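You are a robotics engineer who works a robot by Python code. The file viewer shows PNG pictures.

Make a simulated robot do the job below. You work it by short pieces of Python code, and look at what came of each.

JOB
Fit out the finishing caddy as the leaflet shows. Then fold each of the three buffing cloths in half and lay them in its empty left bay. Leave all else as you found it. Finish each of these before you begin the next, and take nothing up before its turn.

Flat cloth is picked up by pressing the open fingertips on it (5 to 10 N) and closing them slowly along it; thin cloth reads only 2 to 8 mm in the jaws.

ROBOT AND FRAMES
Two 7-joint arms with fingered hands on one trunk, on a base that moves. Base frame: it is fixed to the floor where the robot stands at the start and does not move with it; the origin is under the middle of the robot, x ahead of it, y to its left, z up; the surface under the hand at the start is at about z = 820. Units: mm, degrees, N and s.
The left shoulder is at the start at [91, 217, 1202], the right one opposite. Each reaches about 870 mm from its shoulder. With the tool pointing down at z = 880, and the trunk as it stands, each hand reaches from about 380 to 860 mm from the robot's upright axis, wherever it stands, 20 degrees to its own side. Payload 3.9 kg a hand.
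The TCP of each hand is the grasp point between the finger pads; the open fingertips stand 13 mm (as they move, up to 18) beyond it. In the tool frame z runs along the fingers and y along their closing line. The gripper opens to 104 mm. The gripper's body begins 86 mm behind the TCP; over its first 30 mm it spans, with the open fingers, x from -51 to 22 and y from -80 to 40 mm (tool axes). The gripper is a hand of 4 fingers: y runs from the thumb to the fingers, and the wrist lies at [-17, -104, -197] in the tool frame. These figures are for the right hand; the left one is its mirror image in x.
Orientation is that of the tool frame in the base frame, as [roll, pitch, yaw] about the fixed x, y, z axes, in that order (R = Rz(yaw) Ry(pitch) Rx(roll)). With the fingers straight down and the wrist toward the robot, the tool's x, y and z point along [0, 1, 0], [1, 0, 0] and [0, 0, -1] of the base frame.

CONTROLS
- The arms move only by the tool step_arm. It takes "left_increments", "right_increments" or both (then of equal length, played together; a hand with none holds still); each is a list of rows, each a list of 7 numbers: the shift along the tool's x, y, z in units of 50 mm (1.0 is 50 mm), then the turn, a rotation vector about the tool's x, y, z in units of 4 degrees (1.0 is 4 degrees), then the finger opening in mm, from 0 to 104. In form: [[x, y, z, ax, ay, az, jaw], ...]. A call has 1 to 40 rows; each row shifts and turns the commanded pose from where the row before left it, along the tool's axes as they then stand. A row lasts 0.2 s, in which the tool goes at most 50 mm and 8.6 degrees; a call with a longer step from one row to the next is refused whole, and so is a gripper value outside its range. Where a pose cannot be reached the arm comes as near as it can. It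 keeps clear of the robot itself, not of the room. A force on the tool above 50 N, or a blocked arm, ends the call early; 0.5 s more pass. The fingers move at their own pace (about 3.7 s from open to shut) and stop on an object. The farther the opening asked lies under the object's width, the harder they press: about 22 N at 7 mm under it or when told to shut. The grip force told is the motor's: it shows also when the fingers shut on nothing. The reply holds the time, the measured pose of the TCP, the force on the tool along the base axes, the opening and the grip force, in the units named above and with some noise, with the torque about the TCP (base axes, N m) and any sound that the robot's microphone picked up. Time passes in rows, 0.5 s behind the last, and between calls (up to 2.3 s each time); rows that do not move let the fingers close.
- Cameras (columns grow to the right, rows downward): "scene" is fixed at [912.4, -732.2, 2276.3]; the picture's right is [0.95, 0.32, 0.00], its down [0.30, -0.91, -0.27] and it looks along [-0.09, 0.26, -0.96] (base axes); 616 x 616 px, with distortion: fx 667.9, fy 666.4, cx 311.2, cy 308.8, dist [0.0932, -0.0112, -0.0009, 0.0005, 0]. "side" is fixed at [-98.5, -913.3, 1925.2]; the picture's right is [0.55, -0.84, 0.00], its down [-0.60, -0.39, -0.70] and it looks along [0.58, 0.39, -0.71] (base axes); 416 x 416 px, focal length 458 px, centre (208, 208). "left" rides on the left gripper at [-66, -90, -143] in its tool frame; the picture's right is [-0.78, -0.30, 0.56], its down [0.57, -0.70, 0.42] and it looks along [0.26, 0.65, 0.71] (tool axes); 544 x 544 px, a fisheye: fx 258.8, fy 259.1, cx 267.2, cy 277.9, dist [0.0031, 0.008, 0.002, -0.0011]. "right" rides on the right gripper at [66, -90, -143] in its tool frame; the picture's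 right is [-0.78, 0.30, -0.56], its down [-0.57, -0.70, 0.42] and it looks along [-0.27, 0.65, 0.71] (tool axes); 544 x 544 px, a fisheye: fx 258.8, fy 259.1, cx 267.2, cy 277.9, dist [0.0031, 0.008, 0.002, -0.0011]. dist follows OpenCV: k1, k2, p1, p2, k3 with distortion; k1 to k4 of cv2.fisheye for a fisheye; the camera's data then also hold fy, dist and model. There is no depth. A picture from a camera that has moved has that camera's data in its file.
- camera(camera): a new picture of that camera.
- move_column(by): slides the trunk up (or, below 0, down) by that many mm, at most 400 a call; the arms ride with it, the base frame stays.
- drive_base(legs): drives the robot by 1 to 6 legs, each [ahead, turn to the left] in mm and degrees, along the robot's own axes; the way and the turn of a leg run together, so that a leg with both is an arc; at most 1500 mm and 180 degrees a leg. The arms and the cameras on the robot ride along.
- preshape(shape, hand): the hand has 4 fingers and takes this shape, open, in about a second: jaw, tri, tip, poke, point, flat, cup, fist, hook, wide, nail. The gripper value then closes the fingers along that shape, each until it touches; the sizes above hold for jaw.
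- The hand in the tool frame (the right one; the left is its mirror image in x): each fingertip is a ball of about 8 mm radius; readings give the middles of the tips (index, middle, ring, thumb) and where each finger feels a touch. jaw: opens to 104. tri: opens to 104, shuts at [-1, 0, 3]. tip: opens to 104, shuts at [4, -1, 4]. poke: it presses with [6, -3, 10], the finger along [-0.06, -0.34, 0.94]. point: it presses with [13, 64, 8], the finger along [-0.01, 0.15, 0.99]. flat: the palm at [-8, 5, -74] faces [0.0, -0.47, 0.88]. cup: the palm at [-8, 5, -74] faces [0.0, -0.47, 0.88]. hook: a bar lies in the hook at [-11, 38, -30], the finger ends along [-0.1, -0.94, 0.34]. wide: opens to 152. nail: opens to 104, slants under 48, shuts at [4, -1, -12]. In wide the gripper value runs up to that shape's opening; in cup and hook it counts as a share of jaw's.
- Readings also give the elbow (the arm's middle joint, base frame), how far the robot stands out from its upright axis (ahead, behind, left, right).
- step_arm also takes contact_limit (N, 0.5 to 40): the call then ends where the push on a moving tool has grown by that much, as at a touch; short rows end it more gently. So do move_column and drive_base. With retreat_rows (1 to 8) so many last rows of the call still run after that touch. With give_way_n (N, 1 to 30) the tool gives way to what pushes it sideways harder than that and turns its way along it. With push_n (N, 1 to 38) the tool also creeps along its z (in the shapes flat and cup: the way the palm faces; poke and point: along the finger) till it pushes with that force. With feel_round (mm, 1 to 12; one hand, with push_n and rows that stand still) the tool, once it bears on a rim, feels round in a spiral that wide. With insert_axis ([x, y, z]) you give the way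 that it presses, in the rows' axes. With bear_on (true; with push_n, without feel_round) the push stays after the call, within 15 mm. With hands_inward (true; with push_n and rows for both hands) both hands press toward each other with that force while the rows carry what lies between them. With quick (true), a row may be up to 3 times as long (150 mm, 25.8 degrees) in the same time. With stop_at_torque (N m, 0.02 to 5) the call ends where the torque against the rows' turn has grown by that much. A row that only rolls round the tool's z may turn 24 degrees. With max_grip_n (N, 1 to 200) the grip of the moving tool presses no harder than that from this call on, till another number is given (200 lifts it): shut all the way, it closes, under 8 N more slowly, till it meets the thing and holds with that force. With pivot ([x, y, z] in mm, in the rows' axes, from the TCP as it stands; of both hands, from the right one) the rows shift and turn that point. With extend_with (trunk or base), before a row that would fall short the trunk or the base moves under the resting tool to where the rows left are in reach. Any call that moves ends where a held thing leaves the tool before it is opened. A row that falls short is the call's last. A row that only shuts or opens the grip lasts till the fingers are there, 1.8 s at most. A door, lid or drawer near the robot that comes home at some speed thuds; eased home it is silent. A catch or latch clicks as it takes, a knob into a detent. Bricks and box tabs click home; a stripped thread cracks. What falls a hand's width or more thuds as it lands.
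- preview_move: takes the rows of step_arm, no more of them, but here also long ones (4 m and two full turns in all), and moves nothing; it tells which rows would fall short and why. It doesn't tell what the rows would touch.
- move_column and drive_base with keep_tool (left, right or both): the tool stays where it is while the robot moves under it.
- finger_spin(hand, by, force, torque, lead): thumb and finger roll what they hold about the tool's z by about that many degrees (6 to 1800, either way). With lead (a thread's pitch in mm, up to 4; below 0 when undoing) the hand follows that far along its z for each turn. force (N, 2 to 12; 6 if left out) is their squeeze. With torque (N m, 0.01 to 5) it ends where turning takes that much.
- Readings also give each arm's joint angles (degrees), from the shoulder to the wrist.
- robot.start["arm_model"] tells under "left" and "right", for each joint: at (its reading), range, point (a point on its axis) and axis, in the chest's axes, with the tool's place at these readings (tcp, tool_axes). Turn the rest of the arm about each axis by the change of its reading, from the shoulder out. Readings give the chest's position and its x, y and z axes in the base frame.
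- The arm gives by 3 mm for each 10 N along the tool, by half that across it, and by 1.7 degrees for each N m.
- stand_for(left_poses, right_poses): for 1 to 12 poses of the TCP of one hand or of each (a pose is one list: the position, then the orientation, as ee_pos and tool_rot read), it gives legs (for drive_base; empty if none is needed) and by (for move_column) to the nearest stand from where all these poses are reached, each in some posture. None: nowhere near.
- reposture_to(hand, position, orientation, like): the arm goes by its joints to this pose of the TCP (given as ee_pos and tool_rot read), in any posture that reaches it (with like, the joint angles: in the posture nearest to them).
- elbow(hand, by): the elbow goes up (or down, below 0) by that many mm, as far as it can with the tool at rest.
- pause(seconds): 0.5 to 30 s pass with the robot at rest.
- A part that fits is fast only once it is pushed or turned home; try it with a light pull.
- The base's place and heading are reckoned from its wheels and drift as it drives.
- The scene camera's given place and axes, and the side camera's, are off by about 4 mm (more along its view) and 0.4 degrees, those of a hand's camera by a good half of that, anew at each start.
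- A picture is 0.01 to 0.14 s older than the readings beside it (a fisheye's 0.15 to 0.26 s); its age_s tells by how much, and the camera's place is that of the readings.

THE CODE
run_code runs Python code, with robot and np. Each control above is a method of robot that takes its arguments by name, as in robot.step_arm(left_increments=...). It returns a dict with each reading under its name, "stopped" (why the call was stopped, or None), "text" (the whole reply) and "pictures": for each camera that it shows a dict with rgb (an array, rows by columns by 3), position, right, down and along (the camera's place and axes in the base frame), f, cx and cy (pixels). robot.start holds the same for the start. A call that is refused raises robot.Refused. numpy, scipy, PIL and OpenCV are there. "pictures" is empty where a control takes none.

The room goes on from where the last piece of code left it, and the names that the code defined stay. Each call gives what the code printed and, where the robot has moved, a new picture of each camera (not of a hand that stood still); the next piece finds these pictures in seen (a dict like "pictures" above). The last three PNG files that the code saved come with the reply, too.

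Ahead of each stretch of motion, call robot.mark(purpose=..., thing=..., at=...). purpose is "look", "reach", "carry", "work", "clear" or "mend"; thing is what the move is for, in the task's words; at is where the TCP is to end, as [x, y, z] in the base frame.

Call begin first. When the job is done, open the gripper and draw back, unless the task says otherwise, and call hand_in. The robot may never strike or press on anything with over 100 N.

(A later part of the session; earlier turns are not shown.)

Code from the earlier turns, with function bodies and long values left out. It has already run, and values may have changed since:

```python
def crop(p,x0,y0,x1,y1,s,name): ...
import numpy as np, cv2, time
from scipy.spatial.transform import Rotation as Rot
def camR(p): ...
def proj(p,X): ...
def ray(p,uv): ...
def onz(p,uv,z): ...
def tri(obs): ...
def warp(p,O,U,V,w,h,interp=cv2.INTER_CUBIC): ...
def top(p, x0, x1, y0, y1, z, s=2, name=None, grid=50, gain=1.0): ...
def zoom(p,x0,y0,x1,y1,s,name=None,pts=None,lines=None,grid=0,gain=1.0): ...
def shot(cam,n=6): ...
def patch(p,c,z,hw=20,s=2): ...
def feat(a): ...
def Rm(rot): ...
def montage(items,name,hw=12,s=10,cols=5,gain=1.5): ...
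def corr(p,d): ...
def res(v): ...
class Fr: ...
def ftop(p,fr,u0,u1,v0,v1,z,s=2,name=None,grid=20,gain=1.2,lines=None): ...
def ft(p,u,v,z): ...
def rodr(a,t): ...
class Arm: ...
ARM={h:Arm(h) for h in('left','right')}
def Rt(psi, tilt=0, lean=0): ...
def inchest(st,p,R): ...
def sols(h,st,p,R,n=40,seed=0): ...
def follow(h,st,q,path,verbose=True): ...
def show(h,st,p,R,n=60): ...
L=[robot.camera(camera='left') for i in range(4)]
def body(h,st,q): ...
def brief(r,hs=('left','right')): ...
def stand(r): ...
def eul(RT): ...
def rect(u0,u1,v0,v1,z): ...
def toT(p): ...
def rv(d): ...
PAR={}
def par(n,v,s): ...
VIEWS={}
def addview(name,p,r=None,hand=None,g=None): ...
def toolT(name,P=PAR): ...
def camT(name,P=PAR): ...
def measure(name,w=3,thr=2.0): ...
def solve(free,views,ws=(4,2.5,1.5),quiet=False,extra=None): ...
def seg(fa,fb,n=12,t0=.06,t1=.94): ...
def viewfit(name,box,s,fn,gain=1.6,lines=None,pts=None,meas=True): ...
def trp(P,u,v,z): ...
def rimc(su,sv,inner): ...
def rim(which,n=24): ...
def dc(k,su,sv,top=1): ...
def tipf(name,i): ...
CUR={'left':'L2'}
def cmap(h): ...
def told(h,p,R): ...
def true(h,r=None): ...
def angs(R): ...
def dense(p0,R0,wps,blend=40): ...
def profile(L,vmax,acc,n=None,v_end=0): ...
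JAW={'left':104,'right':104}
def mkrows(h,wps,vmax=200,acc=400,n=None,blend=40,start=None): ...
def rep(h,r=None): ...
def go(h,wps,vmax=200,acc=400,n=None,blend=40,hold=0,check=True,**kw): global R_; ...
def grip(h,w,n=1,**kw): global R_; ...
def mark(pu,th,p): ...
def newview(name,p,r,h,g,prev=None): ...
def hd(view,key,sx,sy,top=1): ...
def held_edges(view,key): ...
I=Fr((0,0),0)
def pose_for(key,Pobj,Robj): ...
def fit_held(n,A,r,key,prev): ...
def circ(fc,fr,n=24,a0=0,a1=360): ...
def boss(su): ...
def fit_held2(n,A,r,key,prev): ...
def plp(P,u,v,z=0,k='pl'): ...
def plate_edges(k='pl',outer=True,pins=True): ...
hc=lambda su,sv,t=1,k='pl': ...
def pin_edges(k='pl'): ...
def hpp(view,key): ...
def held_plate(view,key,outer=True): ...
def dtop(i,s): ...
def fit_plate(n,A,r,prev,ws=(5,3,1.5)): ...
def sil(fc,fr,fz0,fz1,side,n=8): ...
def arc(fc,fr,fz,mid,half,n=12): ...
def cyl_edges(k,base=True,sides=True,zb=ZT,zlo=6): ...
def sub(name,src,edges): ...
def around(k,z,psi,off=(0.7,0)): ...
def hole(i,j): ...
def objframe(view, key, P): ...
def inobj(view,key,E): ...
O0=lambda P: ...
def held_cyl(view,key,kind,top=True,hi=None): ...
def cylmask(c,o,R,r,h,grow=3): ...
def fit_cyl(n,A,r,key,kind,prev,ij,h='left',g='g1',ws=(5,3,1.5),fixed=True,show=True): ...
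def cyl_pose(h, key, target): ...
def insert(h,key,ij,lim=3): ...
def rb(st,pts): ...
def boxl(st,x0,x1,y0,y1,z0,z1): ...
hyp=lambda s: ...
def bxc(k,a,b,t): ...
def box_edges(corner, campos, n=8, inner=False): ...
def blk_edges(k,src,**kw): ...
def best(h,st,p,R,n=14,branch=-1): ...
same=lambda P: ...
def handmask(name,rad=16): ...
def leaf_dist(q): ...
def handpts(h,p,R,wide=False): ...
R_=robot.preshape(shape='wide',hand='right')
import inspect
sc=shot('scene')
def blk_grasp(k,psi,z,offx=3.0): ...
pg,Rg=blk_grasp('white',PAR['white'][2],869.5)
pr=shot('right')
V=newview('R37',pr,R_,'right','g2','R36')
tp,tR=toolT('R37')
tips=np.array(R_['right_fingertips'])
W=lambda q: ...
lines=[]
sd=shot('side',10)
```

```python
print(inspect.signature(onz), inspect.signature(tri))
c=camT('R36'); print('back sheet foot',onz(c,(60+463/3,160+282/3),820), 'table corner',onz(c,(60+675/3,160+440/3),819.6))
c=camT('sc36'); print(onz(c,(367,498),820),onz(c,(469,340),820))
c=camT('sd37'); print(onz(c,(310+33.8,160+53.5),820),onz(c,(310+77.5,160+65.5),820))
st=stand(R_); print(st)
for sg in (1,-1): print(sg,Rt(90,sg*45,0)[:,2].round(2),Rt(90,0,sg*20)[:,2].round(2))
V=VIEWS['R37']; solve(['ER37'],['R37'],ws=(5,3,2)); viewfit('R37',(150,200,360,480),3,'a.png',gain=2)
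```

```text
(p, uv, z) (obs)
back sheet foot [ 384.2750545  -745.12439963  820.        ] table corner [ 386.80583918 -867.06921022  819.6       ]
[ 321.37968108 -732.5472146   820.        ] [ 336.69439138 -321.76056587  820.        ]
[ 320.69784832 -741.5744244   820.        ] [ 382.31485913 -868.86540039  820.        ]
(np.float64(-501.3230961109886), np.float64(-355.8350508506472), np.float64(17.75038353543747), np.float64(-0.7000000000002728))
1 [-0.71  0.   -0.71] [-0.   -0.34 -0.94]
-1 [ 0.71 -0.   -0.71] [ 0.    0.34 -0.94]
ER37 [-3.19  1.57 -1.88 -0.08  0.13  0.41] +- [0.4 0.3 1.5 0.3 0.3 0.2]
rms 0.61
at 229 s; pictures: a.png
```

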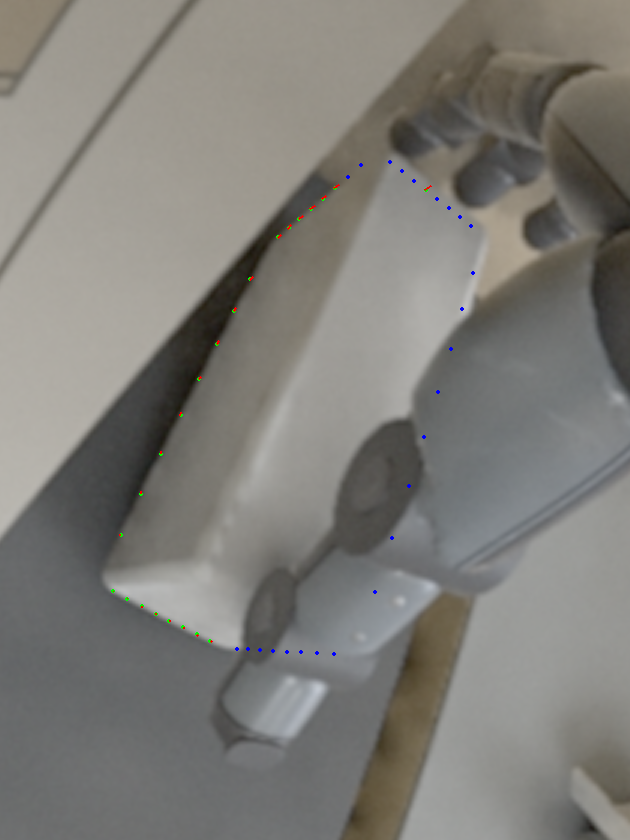

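```python
st=stand(R_)
for tilt in (-20,-30,-40,-50,-60):
  for lean in (-10,0,10,20):
    R=Rt(91.3,tilt,lean); m,q=best('right',st,(285,-795,872),R,n=8)
    m2,q2=best('right',st,(-82,-180,893),Rt(90,tilt,lean),n=8)
    s='tilt %d lean %d pick %.0f %s'%(tilt,lean,m,None if q is None else q.round(0))
    if q is not None: s+=' el %s'%body('right',st,q)['elbow'].round(0)
    s+=' | place %.0f %s'%(m2,None if q2 is None else q2.round(0))
    if q2 is not None: s+=' el %s'%body('right',st,q2)['elbow'].round(0)
    print(s)
print(ARM['right'].rg)
```

```text
tilt -20 lean -10 pick -1 None | place 15 [  77.   59. -105.  129.    7.  -32.   55.] el [ -77. -637. 1191.]
tilt -20 lean 0 pick -1 None | place 16 [ 26.  29. -53. 128.  23. -75.  -4.] el [-190. -605.  956.]
tilt -20 lean 10 pick -1 None | place 20 [ 34.  26. -57. 124.  24. -86.   1.] el [-164. -573.  970.]
tilt -20 lean 20 pick -1 None | place 23 [ 57.  33. -71. 121.  39. -86.  19.] el [ -90. -556. 1064.]
tilt -30 lean -10 pick -1 None | place 16 [  92.   53. -121.  128.  -11.  -39.   75.] el [ -67. -595. 1240.]
tilt -30 lean 0 pick -1 None | place 16 [ 22.  27. -57. 128.   8. -74.  -8.] el [-213. -603.  940.]
tilt -30 lean 10 pick -1 None | place 19 [ 30.  24. -61. 125.   9. -87.  -2.] el [-185. -571.  953.]
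tilt -30 lean 20 pick 45 [  43.   72.  -41.   47.  105.  -56. -105.] el [-144. -735. 1139.] | place 22 [ 49.  28. -72. 122.  22. -93.  15.] el [-114. -548. 1023.]
tilt -40 lean -10 pick -1 None | place 16 [  99.   46. -130.  128.  -17.  -50.   81.] el [ -65. -553. 1263.]
tilt -40 lean 0 pick -1 None | place 17 [ 16.  24. -60. 127.  -7. -72. -12.] el [-245. -602.  923.]
tilt -40 lean 10 pick 44 [  30.   60.    0.   46.   90.  -65. -120.] el [-160. -730. 1082.] | place 21 [ 24.  21. -64. 123.  -8. -85.  -6.] el [-214. -569.  934.]
tilt -40 lean 20 pick 59 [  22.   64.   -6.   61.   83.  -54. -103.] el [-186. -752. 1077.] | place 21 [ 59.  30. -84. 123.  16. -92.  25.] el [ -91. -539. 1061.]
tilt -50 lean -10 pick -1 None | place 16 [  1.  22. -56. 128. -16. -51. -27.] el [-321. -623.  906.]
tilt -50 lean 0 pick 23 [  39.   58.   10.   25.   95.  -73. -145.] el [-135. -711. 1101.] | place 19 [  9.  21. -61. 125. -23. -66. -17.] el [-286. -601.  908.]
tilt -50 lean 10 pick 47 [  19.   58.    9.   56.   92.  -57. -125.] el [-194. -744. 1054.] | place 24 [ 17.  18. -66. 120. -24. -80. -10.] el [-251. -570.  915.]
tilt -50 lean 20 pick 66 [  12.   63.   -1.   69.   84.  -43. -106.] el [-218. -765. 1060.] | place 22 [ 25.  14. -69. 115. -22. -93.  -6.] el [-225. -534.  926.]
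tilt -60 lean -10 pick -1 None | place 20 [ -4.  21. -57. 124. -30. -43. -28.] el [-349. -626.  903.]
tilt -60 lean 0 pick 22 [  26.   55.   19.   39.  100.  -68. -150.] el [-171. -726. 1058.] | place 23 [ -0.  17. -61. 121. -38. -56. -21.] el [-335. -598.  898.]
tilt -60 lean 10 pick 38 [  13.   53.   16.   61.   95.  -52. -134.] el [-217. -744. 1029.] | place 28 [  9.  15. -66. 116. -40. -72. -14.] el [-297. -572.  901.]
tilt -60 lean 20 pick 58 [   6.   60.    4.   73.   88.  -33. -114.] el [-241. -769. 1043.] | place 29 [ 17.  11. -70. 110. -39. -86.  -9.] el [-266. -537.  909.]
[[ -66.  170.]
 [ -23.  147.]
 [-147.  147.]
 [   2.  144.]
 [-164.  164.]
 [-115.  115.]
 [-172.  172.]]
at 229 s; pictures: none, as the robot has not moved
```

```python
st=stand(R_)
def desc(h,st,p,R,n=8):
    m,q=best(h,st,p,R,n=n)
    if q is None: return 'none'
    return '%.0f %s el %s'%(m,q.round(0),body(h,st,q)['elbow'].round(0))
for tilt in (-48,-52,-56): print(tilt,desc('right',st,(289,-795,877),Rt(91.3,tilt,0)),'|',desc('right',st,(289,-795,877),Rt(91.3,tilt,4)))
for h,pl in (('left',-90),('left',90),('right',90)):
  for tilt in (-40,-20,0,20,40):
    print(h,pl,tilt,'pick',desc(h,st,(-151,-473,877),Rt(-2.5,tilt,0)),'| place',desc(h,st,(77,-180,897),Rt(pl,tilt,0)))
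for tilt in (-40,-20,0,20):
    print('right pick 177.5',tilt,desc('right',st,(-151,-473,877),Rt(177.5,tilt,0)))
```

```text
-48 none | 37 [  31.   58.    8.   39.   95.  -68. -134.] el [-157. -725. 1080.]
-52 25 [  38.   58.   11.   27.   96.  -72. -146.] el [-138. -713. 1097.] | 36 [  26.   57.   12.   44.   96.  -65. -136.] el [-170. -731. 1066.]
-56 25 [  31.   57.   15.   34.   98.  -70. -147.] el [-155. -722. 1076.] | 33 [  23.   56.   15.   47.   97.  -63. -139.] el [-181. -733. 1055.]
left -90 -40 pick 22 [-10.  -1. -66. 120.  -8. -64.  52.] el [-529. -163.  896.] | place none
left -90 -20 pick 25 [ 40.  11. -85. 119.   4. -84.  93.] el [-316.  -56.  963.] | place none
left -90 0 pick 22 [ 129.   -1. -110.  118.   58.  -57.  142.] el [-234. -214. 1333.] | place 46 [ 76.  33. -70.  68. 116. -69. -67.] el [-237.   29. 1155.]
left -90 20 pick 13 [ 116.  -10. -100.  105.   69.  -84.  117.] el [-216. -229. 1262.] | place 52 [ 78.  47. -82.  92. 112. -41. -67.] el [-274.   82. 1185.]
left -90 40 pick 1 [  91.  -22.  -97.   86.   54. -114.   93.] el [-226. -247. 1141.] | place 39 [ 37.  36. -42. 105.  65. -53. -69.] el [-356.   65. 1007.]
left 90 -40 pick 22 [-10.  -1. -66. 120.  -8. -64.  52.] el [-529. -163.  896.] | place 17 [ 28.  -1. -47.  86. -32. -98. 133.] el [-343. -111.  936.]
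left 90 -20 pick 25 [ 40.  11. -85. 119.   4. -84.  93.] el [-316.  -56.  963.] | place 10 [  74.   23.  -83.   90.   44. -105.  161.] el [-224.  -12. 1121.]
left 90 0 pick 22 [ 129.   -1. -110.  118.   58.  -57.  142.] el [-234. -214. 1333.] | place 11 [  86.   16.  -89.   73.   70. -104.  146.] el [-199.  -59. 1170.]
left 90 20 pick 13 [ 116.  -10. -100.  105.   69.  -84.  117.] el [-216. -229. 1262.] | place 7 [  90.   -6.  -97.   30.   85. -108.  116.] el [-199. -172. 1157.]
left 90 40 pick 1 [  91.  -22.  -97.   86.   54. -114.   93.] el [-226. -247. 1141.] | place none
right 90 -40 pick 13 [-39. -10. -44. 130. -79. -87.  18.] el [-539. -514.  946.] | place 35 [ 29.  27. -46. 109.  15. -60. -22.] el [-177. -589.  962.]
right 90 -20 pick 2 [-47. -11. -44. 142. -64. -78.  18.] el [-568. -510.  969.] | place 40 [ 39.  31. -43. 104.  44. -65. -20.] el [-134. -586. 1003.]
right 90 0 pick none | place 51 [ 55.  39. -53.  93.  78. -61. -19.] el [ -87. -587. 1080.]
right 90 20 pick none | place 50 [ 70.  38. -65.  71. 114. -63. -30.] el [ -65. -549. 1136.]
right 90 40 pick none | place 28 [ 73.  18. -55.  30. 120. -87. -40.] el [ -80. -452. 1127.]
right pick 177.5 -40 11 [ -19.   77.    2.  133.  123.  -82. -143.] el [-304. -823. 1119.]
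right pick 177.5 -20 8 [ 111.   93. -134.  136.  136.  -58. -139.] el [-184. -752. 1302.]
right pick 177.5 0 8 [  13.   66.  -24.  136.  104. -106.  -96.] el [-218. -769. 1066.]
right pick 177.5 20 13 [ 69.  74. -85. 131. 117. -89. -86.] el [-114. -707. 1203.]
at 229 s; pictures: none, as the robot has not moved
```

```python
CUR['right']='R37'
p0,R0=true('right'); print(p0)
RW=Rt(91.3,-54,2)
up=np.array([268,-812,945.])
wps=[(p0+[0,0,40],R0,139,20),(up,R0,139,0),((258,-818,935),Rt(46,-22,0),60,60),((262,-803,922),RW,60,0),((289,-795,877),RW,60)]
rows,poses=mkrows('right',wps,vmax=200,acc=400)
print(len(rows),robot.preview_move(right_increments=rows)['text'])
def handpts2(h,p,R,y=55):
    m=-1 if h=='left' else 1
    L={'idx':[22,y-8,0],'thumb':[8,-y,0],'kn1':[25,y,-40],'kn2':[-51,42,-70],'body':[22,40,-116],'body2':[-51,40,-116],'cam':[66,-90,-143],'wrist':[-17,-104,-197]}
    return {k:p+R@(np.array(v)*[m,1,1]) for k,v in L.items()}
for p,R in poses[::2]+[poses[-1]]:
    H=handpts2('right',p,R,60); d={k:leaf_dist(v) for k,v in H.items()}; k=min(d,key=d.get)
    print(p.round(0),angs(R).round(0),k,round(d[k]),'cam',round(d['cam']),H['cam'].round(0),'wrist',round(d['wrist']))
```

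```text
[ 290.68031982 -797.71133815  873.12168006]
22 every row is in reach
right fingertips at the last pose, as now bent (base frame): [[995.0, -682.0, 871.0], [1010.0, -685.0, 891.0], [1022.0, -687.0, 914.0], [963.0, -833.0, 885.0]]
[ 291. -798.  884.] [1. 0. 0.] cam 45 cam 45 [ 200. -734. 1028.] wrist 116
[ 272. -810.  940.] [1. 0. 0.] idx 54 cam 90 [ 181. -746. 1084.] wrist 156
[ 266. -813.  943.] [12. -5. -1.] body 37 cam 108 [ 158. -757. 1077.] wrist 167
[ 263. -815.  940.] [ 24. -11.  -2.] body 24 cam 120 [ 139. -770. 1064.] wrist 173
[ 260. -817.  937.] [ 36. -17.  -2.] body 16 cam 132 [ 123. -787. 1052.] wrist 179
[ 259. -817.  934.] [ 47. -24.  -1.] body 20 cam 144 [ 110. -805. 1037.] wrist 185
[ 259. -814.  931.] [ 57. -31.  -3.] body 32 cam 153 [  99. -825. 1016.] wrist 193
[ 260. -810.  928.] [ 67. -39.  -3.] kn1 34 cam 161 [  95. -847.  993.] wrist 201
[ 261. -806.  925.] [ 79. -47.  -2.] kn1 28 cam 169 [  98. -871.  972.] wrist 208
[ 264. -802.  919.] [ 91. -54.   2.] kn2 24 cam 175 [ 109. -891.  951.] wrist 211
[ 285. -796.  883.] [ 91. -54.   2.] body2 21 cam 156 [ 130. -885.  916.] wrist 185
[ 289. -795.  877.] [ 91. -54.   2.] body2 18 cam 153 [ 134. -883.  909.] wrist 181
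at 231 s; pictures: scene, side
```

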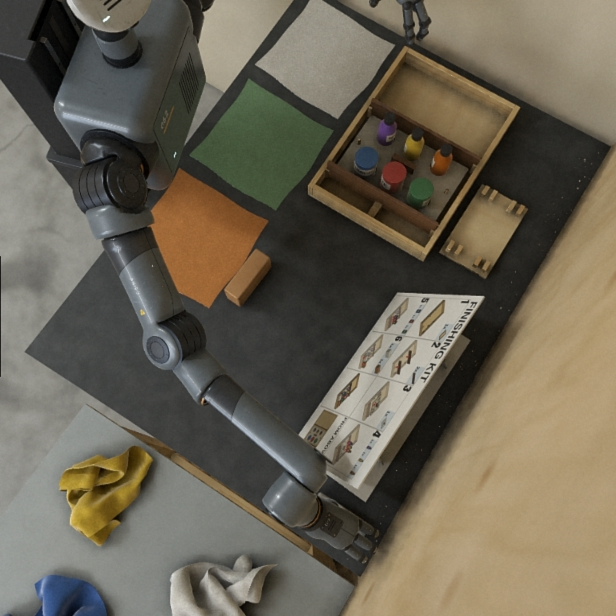

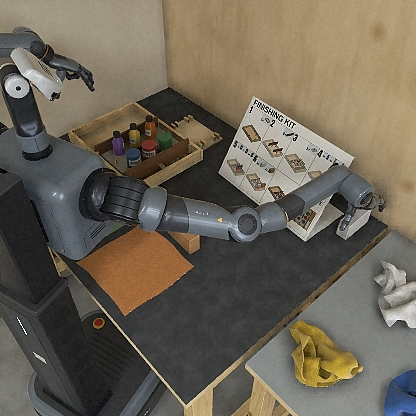

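```python
p0,R0=true('right')
mark('reach','white block',(289,-795,876))
go('right',[(p0+[0,0,38],R0,139,20),((270,-822,942),Rt(8,-4,0),139)],vmax=150,acc=400)
R_=robot.preshape(shape='tip',hand='right'); JAW['right']=104; print(R_['right_fingertips'])
go('right',[((260,-830,938),Rt(46,-24,0),62,70),((266,-803,920),RW,62)],vmax=200,acc=400)
print(R_['right_fingertips'])
```

```text
5 rows
t 233.2 right T [ 269.1 -821.8  941.5] ang [ 7.93 -3.96 -0.26] F [ 0.3  0.3 -0.1] M [-0.03  0.03 -0.04] w 139.9 gf 0.2 | stopped: None
    q [30.7, 59.0, 5.8, 56.9, 52.6, -66.8, -14.5] elbow [-157. -726. 1082.] chest z 1182.3
    >> right joints allow a turn about the tool's z of: [100.0, -20.0]
[[11.6, 59.0, 2.9], [-10.7, -1.8, -40.2], [-29.4, -6.4, -50.0], [-0.4, -61.2, 1.3]]
17 rows
t 238.6 right T [ 266.2 -803.3  919.6] ang [ 91.43 -53.97   2.03] F [-0.6  0.4 -0.4] M [ 0.   -0.12 -0.1 ] w 63.6 gf 0.0 | stopped: None
    q [20.2, 56.3, 22.6, 54.7, 92.2, -70.9, -131.6] elbow [-191. -743. 1055.] chest z 1182.3
    >> right joints allow a turn about the tool's z of: [80.0, -360.0]
[[10.9, 36.7, 5.2], [-11.1, -4.1, -46.0], [-30.5, -6.8, -53.5], [0.1, -39.6, 2.9]]
at 239 s; pictures: scene, right, side
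```

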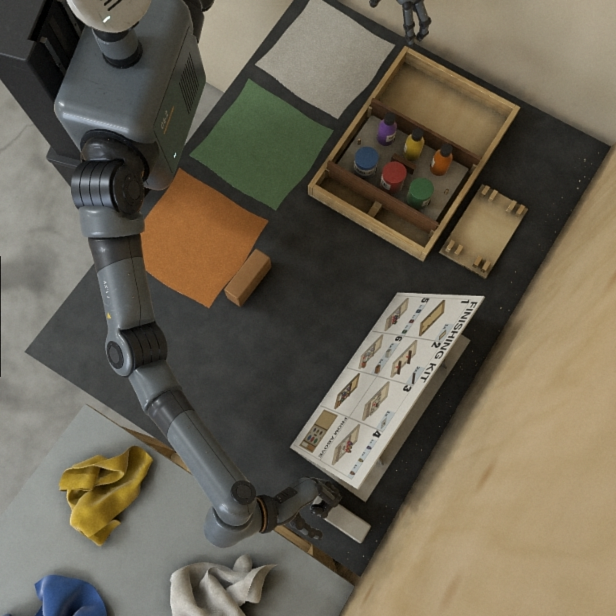

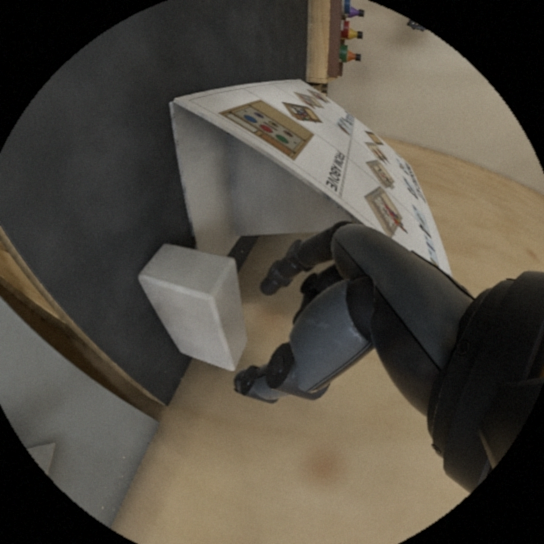

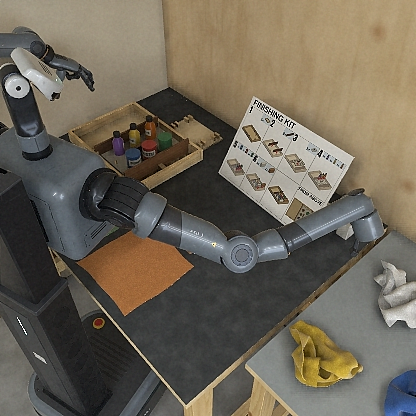

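```python
pr=shot('right'); V=newview('R38',pr,R_,'right','g2','R36')
V['edges']=blk_edges('white','R38',inner=False)
V['pts']=[(lambda P:P['PlBR'],(172,101),2.0)]
viewfit('R38',(120,80,340,420),3,'b.png',gain=2,lines=[[bxc('white',a,b,t)(PAR) for a,b in((1,1),(1,-1),(-1,-1),(-1,1),(1,1))] for t in (0,1)],pts=[PAR['PlBR']])
solve(['ER38'],['R38'],ws=(9,6,3,2))
CUR['right']='R38'; print(true('right')[0], angs(true('right')[1]))
viewfit('R38',(120,220,340,420),4.5,'a.png',gain=2)
tp,tR=toolT('R38'); tips=np.array(R_['right_fingertips']); W=lambda q: tp+tR@np.array(q,float)
lines=[]
for y in range(-50,-9,10): lines.append([W([0,y,z]) for z in np.linspace(-50,10,9)])
for z in range(-50,11,10): lines.append([W([0,y,z]) for y in np.linspace(-50,-10,8)])
viewfit('R38',(215,310,345,420),7.5,'c.png',pts=[W(t) for t in tips],lines=lines,gain=2.4,meas=False)
```

```text
ER38 [-6.15  1.93 -5.86 -0.11  0.13  0.8 ] +- [0.3 0.4 0.3 0.2 0.2 0.2]
rms 0.88
[ 263.2366408  -802.89464837  915.64435628] [ 91.85394803 -53.97108857   2.08290028]
at 243 s; pictures: b.png, a.png, c.png
```

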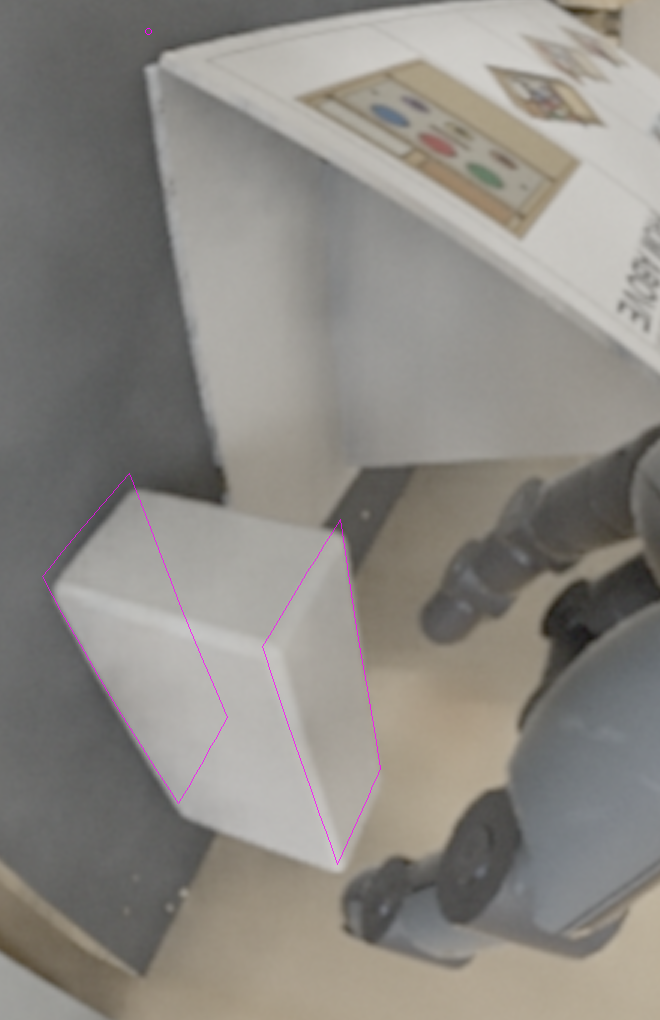

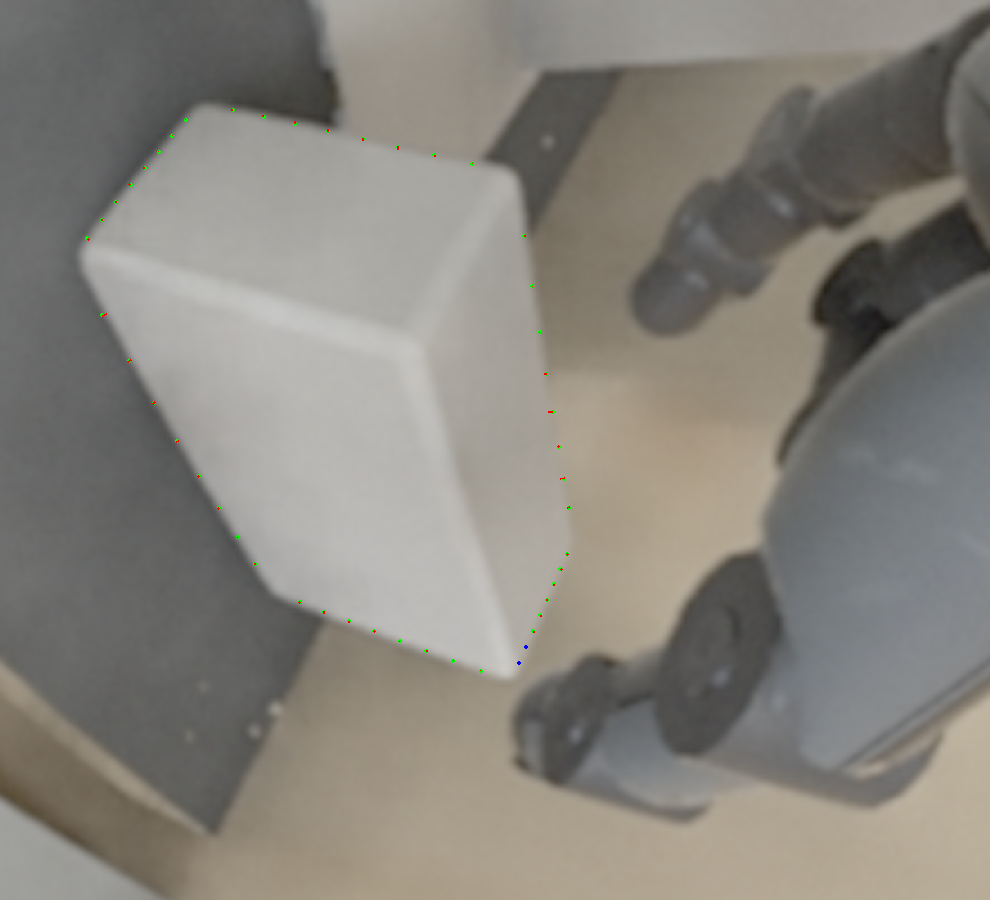

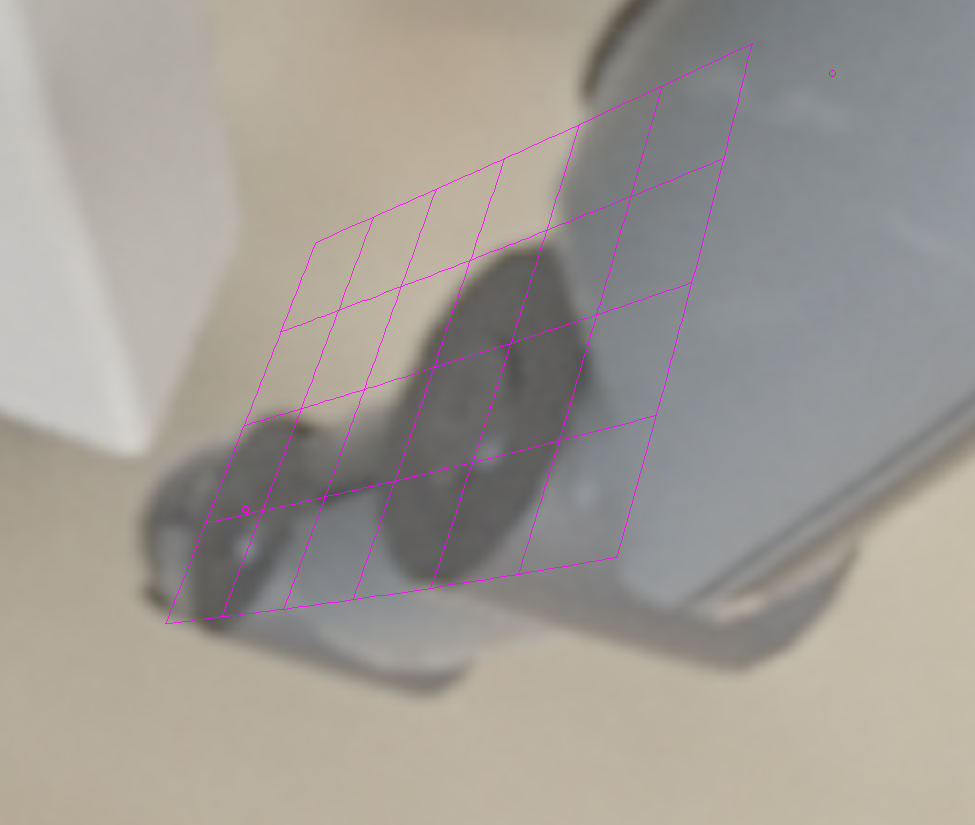

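```python
RW=Rt(91.3,-55,0.5)
pg=np.array([288.5,-794.2,879.0])
go('right',[(pg+[-9,0,25],RW,58,14),(pg,RW,58)],vmax=70,acc=250)
print(R_['right_fingertips'])
pr=shot('right',4); V=newview('R39',pr,R_,'right','g2','R38'); V['edges']=blk_edges('white','R39')
solve(['ER39'],['R39'],ws=(5,3,2)); CUR['right']='R39'; print(true('right')[0], angs(true('right')[1]))
tp,tR=toolT('R39'); print('tips',(tp+np.array(R_['right_fingertips'])@tR.T).round(1))
viewfit('R39',(120,190,340,420),4,'a.png',gain=2)
```

```text
5 rows
t 246.3 right T [ 287.9 -794.5  878.4] ang [ 91.36 -54.97   0.69] F [-0.6  0.4 -0.9] M [ 0.03 -0.17 -0.11] w 58.8 gf 0.0 | stopped: None
    q [34.4, 55.1, 18.7, 32.6, 90.6, -71.1, -145.2] elbow [-145. -713. 1081.] chest z 1182.3
    >> right joints allow a turn about the tool's z of: [320.0, -340.0]
[[10.5, 35.0, 4.9], [-11.1, -4.1, -46.0], [-30.5, -6.8, -53.5], [0.1, -37.8, 2.8]]
ER39 [-6.02  2.38 -6.49  0.06 -0.02  0.52] +- [0.4 0.4 0.3 0.3 0.2 0.2]
rms 0.92
[ 288.05110896 -794.03118656  877.80511661] [ 90.849296   -55.12481351   0.40383815]
tips [[ 285.8 -759.1  866.2]
 [ 256.7 -798.3  913.2]
 [ 261.7 -800.8  933.4]
 [ 290.6 -831.8  876.3]]
at 248 s; pictures: scene, right, side, a.png
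```

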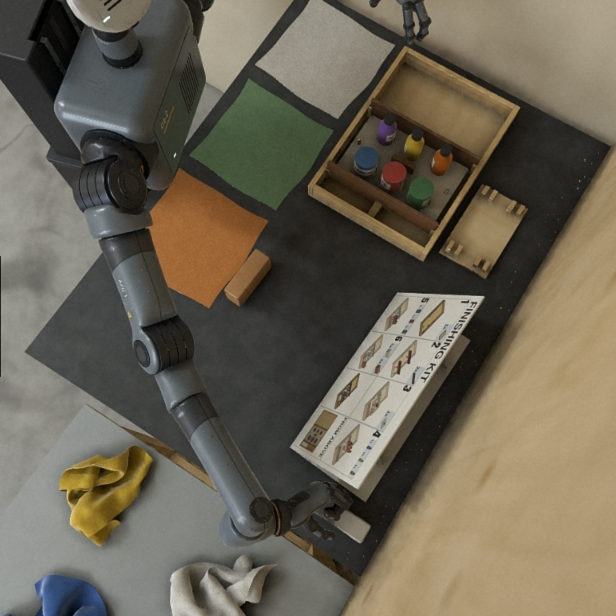

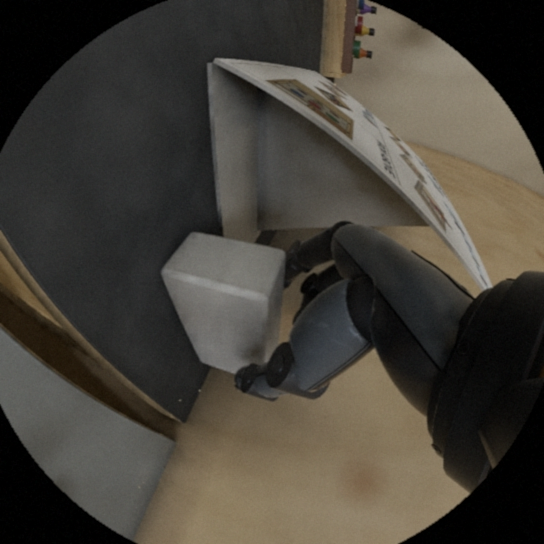

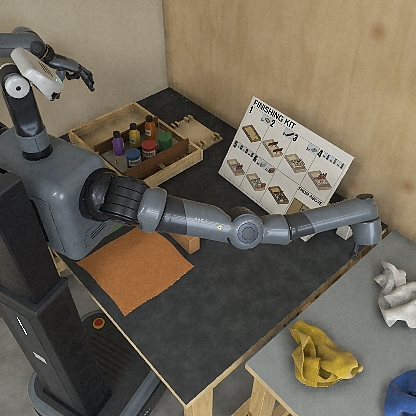

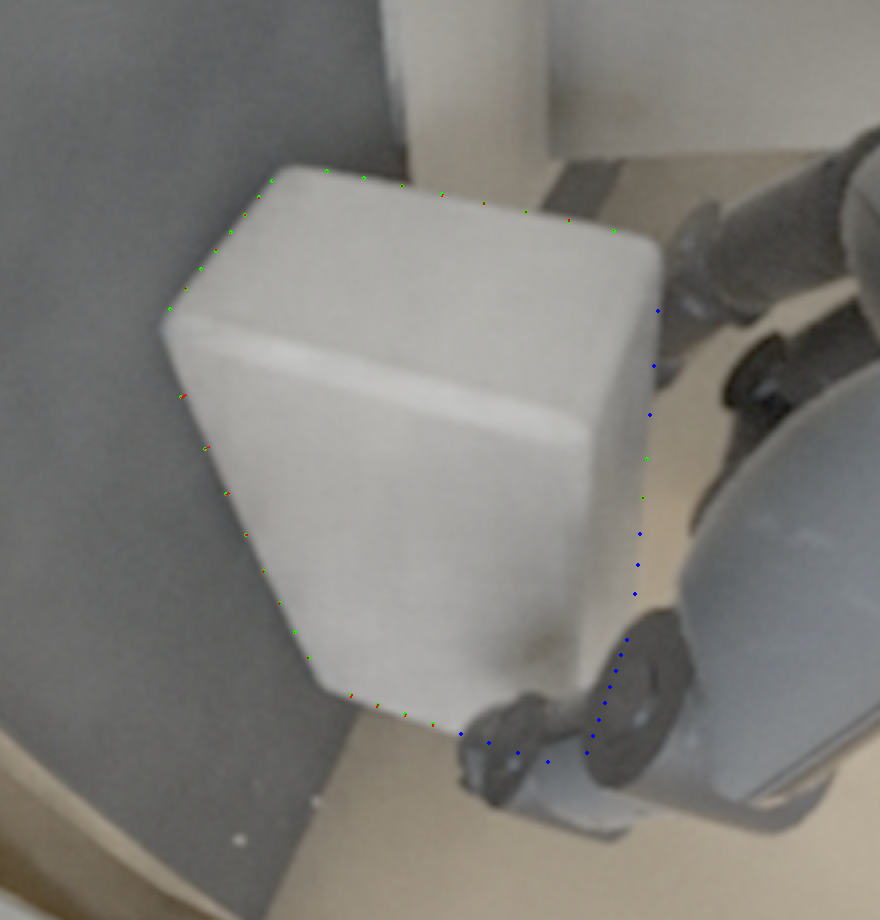

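```python
grip('right',30,max_grip_n=17)
pv_white=dict(p=true('right'))
```

```text
t 251.1 right T [ 288.3 -794.1  877.7] ang [ 91.05 -55.03   0.6 ] F [-0.7  0.4 -0.6] M [ 0.01 -0.14 -0.13] w 34.8 gf 17.2 | stopped: None
    q [34.4, 55.1, 18.7, 32.7, 90.6, -71.1, -145.2] elbow [-145. -713. 1081.] chest z 1182.3
    >> left_mean force: [-0.19, -0.85, 0.38]
    >> right_mean force: [-0.64, 0.7, -0.72]
    >> right_touch: [[8.4, 17.2, 4.2], -, -, [-1.7, -21.7, 2.3]]
    >> right joints allow a turn about the tool's z of: [320.0, -340.0]
    tips [[9.0, 22.3, 4.2], [-11.5, -2.7, -50.7], [-30.5, -7.5, -59.6], [-1.6, -28.1, 2.0]]
at 251 s; pictures: scene, right, side
```

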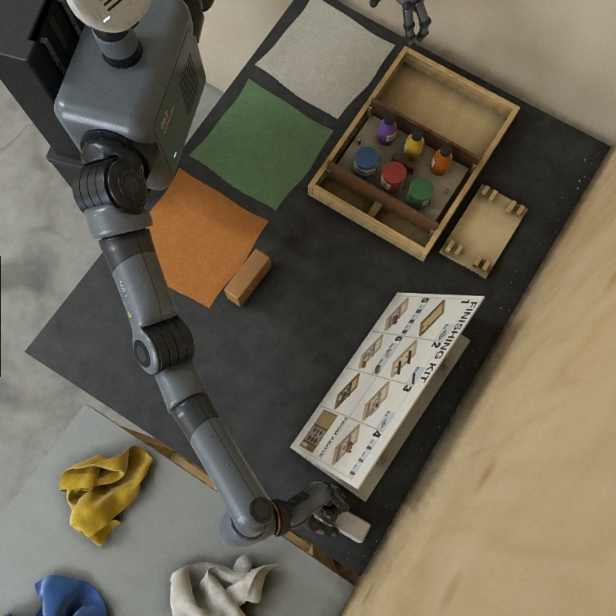

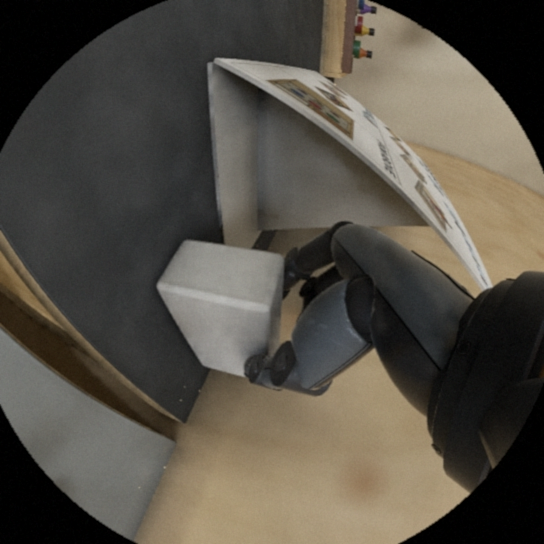

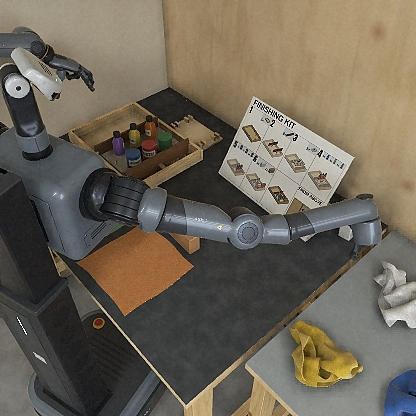

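```python
p0,R0=true('right')
mark('carry','white block',(-77,-180,905))
go('right',[(p0+[-4,-2,18],R0,30,12),(p0+[-60,-14,32],Rt(91,-54,-2),30)],vmax=80,acc=200)
print(R_['right_fingertips'])
pr=shot('right',5); V=newview('R40',pr,R_,'right','g2','R39')
def hbc(key,view,a,b,t):
    # corner of a block held in the hand: key = centre (3) and turn (3) in the tool frame, about the turn PAR0[key]
    def f(P):
        tp,tR=toolT(view,P); k=P[key]
        return tp+tR@(k[:3]+rv(k[3:])@HB0[key]@np.array([a*P['blk'][0],b*P['blk'][1],(t-.5)*P['blk'][2]]))
    return f
HB0={}
tp,tR=toolT('R39'); Rb=rv([0,0,PAR['white'][2]])
HB0['hw']=tR.T@Rb
par('hw',np.r_[tR.T@(np.array([PAR['white'][0],PAR['white'][1],819.6+31.5])-tp),0,0,0],[4,4,4,8,8,8])
V['edges']=box_edges(lambda a,b,t:hbc('hw','R40',a,b,t),camT('R40')['position'])
solve(['hw'],['R40'],ws=(12,8,5,3,2))
def blk_now(key,h='right'):
    tp,tR=true(h); k=PAR[key]; return tp+tR@k[:3], tR@rv(k[3:])@HB0[key]
c,Rb=blk_now('hw'); print(c,Rot.from_matrix(Rb).as_euler('xyz',degrees=True))
viewfit('R40',(120,190,340,420),4,'a.png',gain=2)
```

```text
7 rows
t 254.1 right T [ 228.9 -808.5  910. ] ang [ 90.95 -54.22  -1.99] F [-0.7  0.  -1.5] M [ 0.07 -0.14 -0.08] w 33.3 gf 11.5 | stopped: None
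    q [12.5, 56.4, 26.9, 59.7, 97.5, -74.1, -132.7] elbow [-219. -757. 1045.] chest z 1182.8
    >> right_touch: [[9.5, 17.9, 4.0], -, -, [0.2, -22.0, 2.8]]
    >> right joints allow a turn about the tool's z of: [90.0, -360.0]
[[8.8, 23.2, 3.9], [-11.4, -2.2, -57.2], [-30.0, -4.9, -64.6], [1.3, -27.9, 3.3]]
hw [21.55 -3.09 18.08  0.01 -0.86 -0.4 ] +- [0.2 0.5 0.8 0.4 0.4 0.5]
rms 0.63
[ 231.08158972 -810.92659941  881.89017427] [1.06220064 0.00873063 3.57707964]
at 256 s; pictures: scene, right, side, a.png
```

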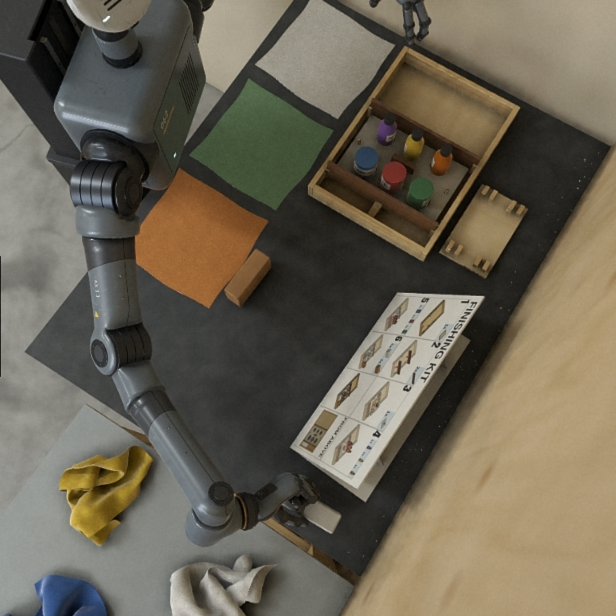

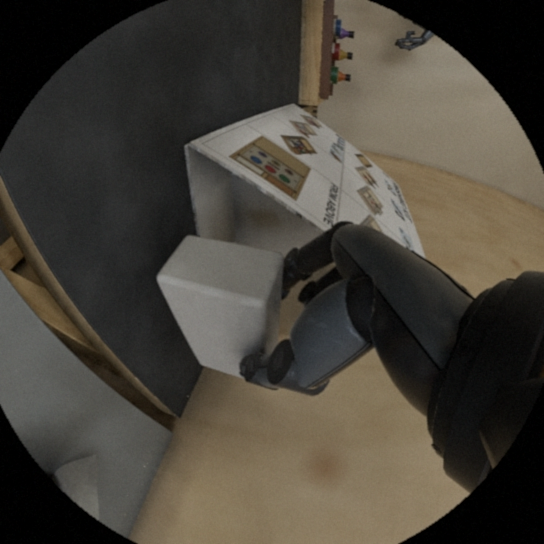

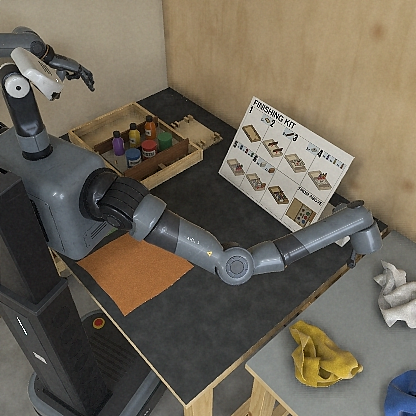

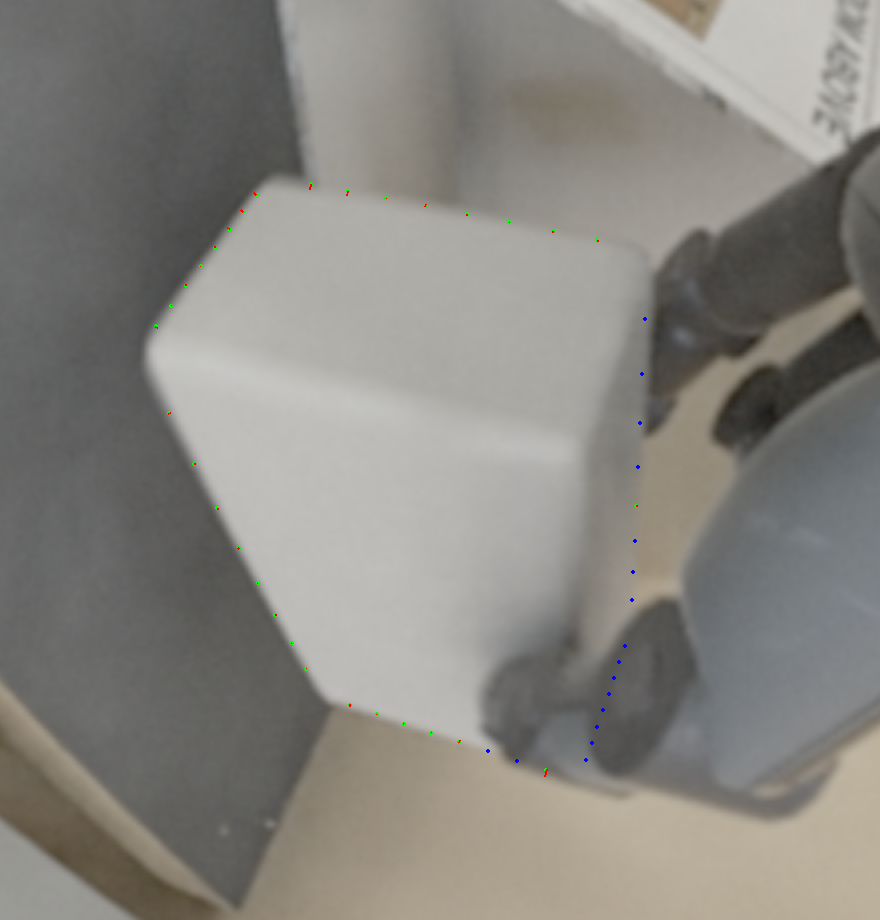

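```python
def blk_pose(key,c,yaw=0):
    k=PAR[key]; R=rv([0,0,yaw])@(rv(k[3:])@HB0[key]).T
    return np.array(c,float)-R@k[:3],R
CUR['right']='R40'; pA,RA=true('right')
CUR['right']='L35'; print('shift of reckoning',true('right')[0]-pA)
ph,Rh=blk_pose('hw',(-77,-184,893+31.5)); print(ph,angs(Rh))
go('right',[((65,-812,938),Rt(90,-54,-2),30,90),((78,-440,965),Rh,30,130),(ph,Rh,30)],vmax=170,acc=300)
print(R_['right_fingertips'])
```

```text
shift of reckoning [ 0.06527978 -2.31896001  3.70646047]
[ -79.03803214 -180.92888473  952.56252256] [ 88.84913812 -54.26863636  -0.17749149]
28 rows
t 264.3 right T [ -80.2 -180.1  953.2] ang [ 89.07 -54.24  -0.04] F [-0.9  0.5 -1.4] M [ 0.01 -0.15 -0.13] w 33.7 gf 10.9 | stopped: None
    q [7.2, 12.1, -57.7, 128.7, -24.8, -71.8, -29.0] elbow [-304. -563.  899.] chest z 1182.9
    >> right_touch: [[9.3, 17.6, 4.2], -, -, [0.7, -22.0, 3.1]]
    >> right joints allow a turn about the tool's z of: [80.0, -190.0]
[[8.6, 22.0, 3.8], [-11.4, -2.2, -57.2], [-30.0, -4.9, -64.6], [0.0, -28.1, 3.4]]
at 265 s; pictures: scene, right, side
```

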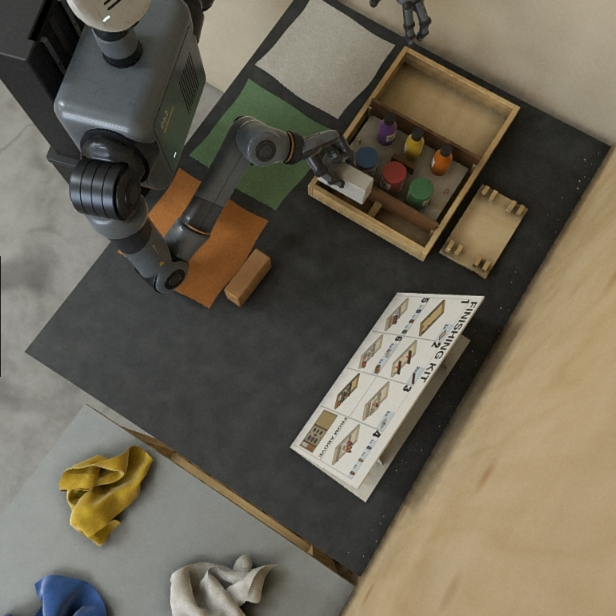

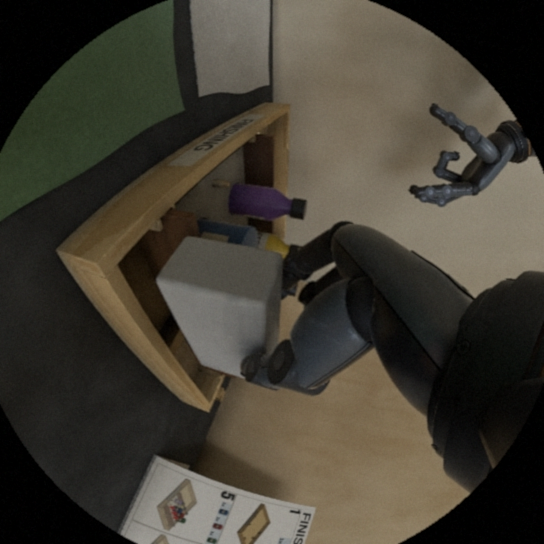

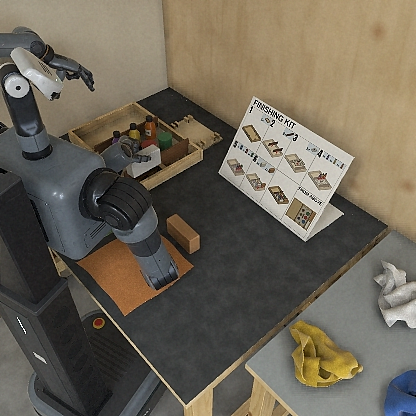

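```python
pr=shot('right',6); V=newview('R41',pr,R_,'right','g2','L35')
V['edges']=rim('Fo Fi Ro Ri')
viewfit('R41',(40,80,330,430),2.8,'a.png',gain=2,lines=[[e(PAR,camT('R41'))[0][i] for i in range(len(e(PAR,camT('R41'))[0]))] for e in V['edges']] if callable(V['edges'][0]) else None)
```

```text
at 268 s; pictures: a.png
```

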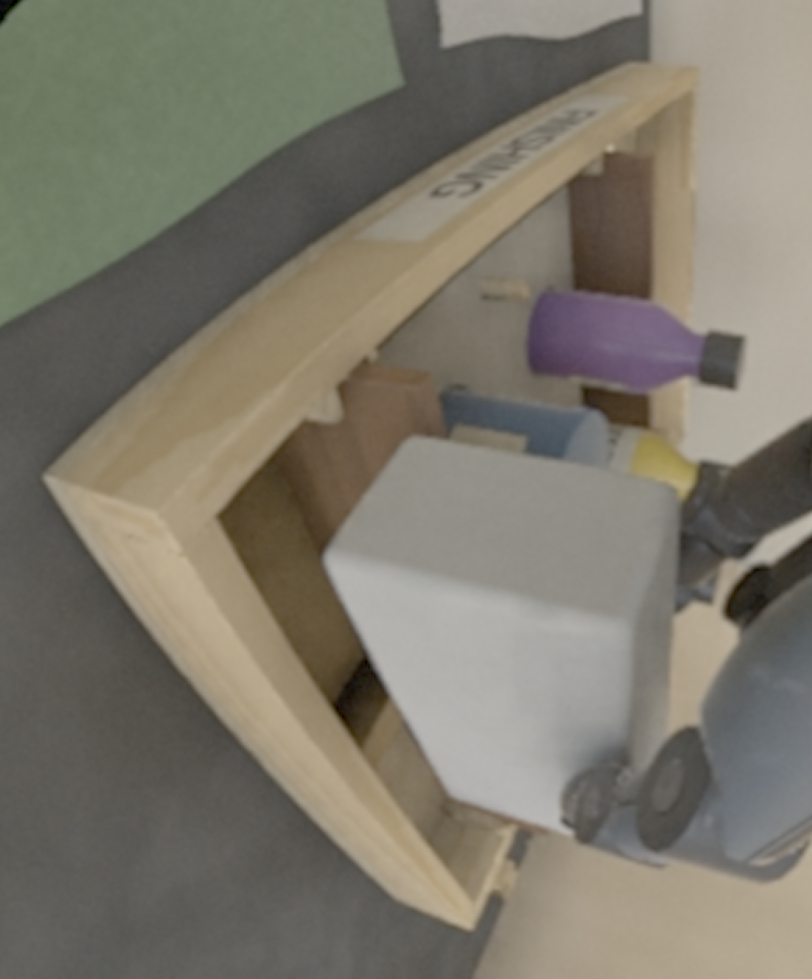

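```python
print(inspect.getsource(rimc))
def footc(a,b): return lambda P: rimc(a,b,False)(P)*[1,1,0]+[0,0,820.2]
V=VIEWS['R41']
V['edges']=rim('Fi Ri')+[seg(footc(-1,1),footc(-1,-1),24,.03,.97),seg(footc(-1,-1),footc(1,-1),24,.03,.97),seg(footc(1,-1),rimc(1,-1,False),5,.15,.85),seg(footc(-1,1),rimc(-1,1,False),5,.15,.85)]
V['pts']=[(rimc(-1,-1,True),(40+218/2.8,80+517/2.8),1.0),(footc(-1,-1),(40+45/2.8,80+478/2.8),1.0)]
solve(['ER41'],['R41'],ws=(0,5,3,2))
CUR['right']='R41'
sub('M41','R41',box_edges(lambda a,b,t:hbc('hw','R41',a,b,t),camT('R41')['position']))
solve(['hw'],['M41'],ws=(5,3,2))
c,Rb=blk_now('hw'); print(c,Rot.from_matrix(Rb).as_euler('xyz',degrees=True))
cm=camT('R41'); print('cam',cm['position'])
L=[[(-145,-155,867.3),(-145,-205,867.3),(-9.5,-205,867.3)],[(-145,-155,887.8),(145,-155,887.8)],[(-145,-155,827.3),(-9.5,-155,827.3),(-9.5,-205,827.3)],[(-9.5,-155,847),(-9.5,-205,847)],[(-145,-155,887.8),(-145,-155,867.3),(-145,-147,867.3),(-145,-147,887.8)]]
viewfit('R41',(100,180,260,380),5,'a.png',gain=2.2,lines=L)
for px in [(343,420),(335,385),(303,420)]:
    uv=(40+px[0]/2.8,80+px[1]/2.8); print([onz(cm,uv,z).round(1) for z in (867,862,857)])
```

```text
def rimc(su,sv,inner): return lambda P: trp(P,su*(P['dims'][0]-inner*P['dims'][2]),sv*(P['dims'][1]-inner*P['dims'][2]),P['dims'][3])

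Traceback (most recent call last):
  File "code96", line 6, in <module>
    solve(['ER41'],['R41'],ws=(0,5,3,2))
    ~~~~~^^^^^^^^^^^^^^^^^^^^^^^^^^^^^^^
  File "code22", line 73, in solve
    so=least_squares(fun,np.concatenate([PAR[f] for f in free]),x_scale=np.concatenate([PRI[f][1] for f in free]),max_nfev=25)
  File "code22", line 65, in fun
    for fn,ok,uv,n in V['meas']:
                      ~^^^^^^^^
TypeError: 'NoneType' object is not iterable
at 268 s; pictures: none, as the robot has not moved
```

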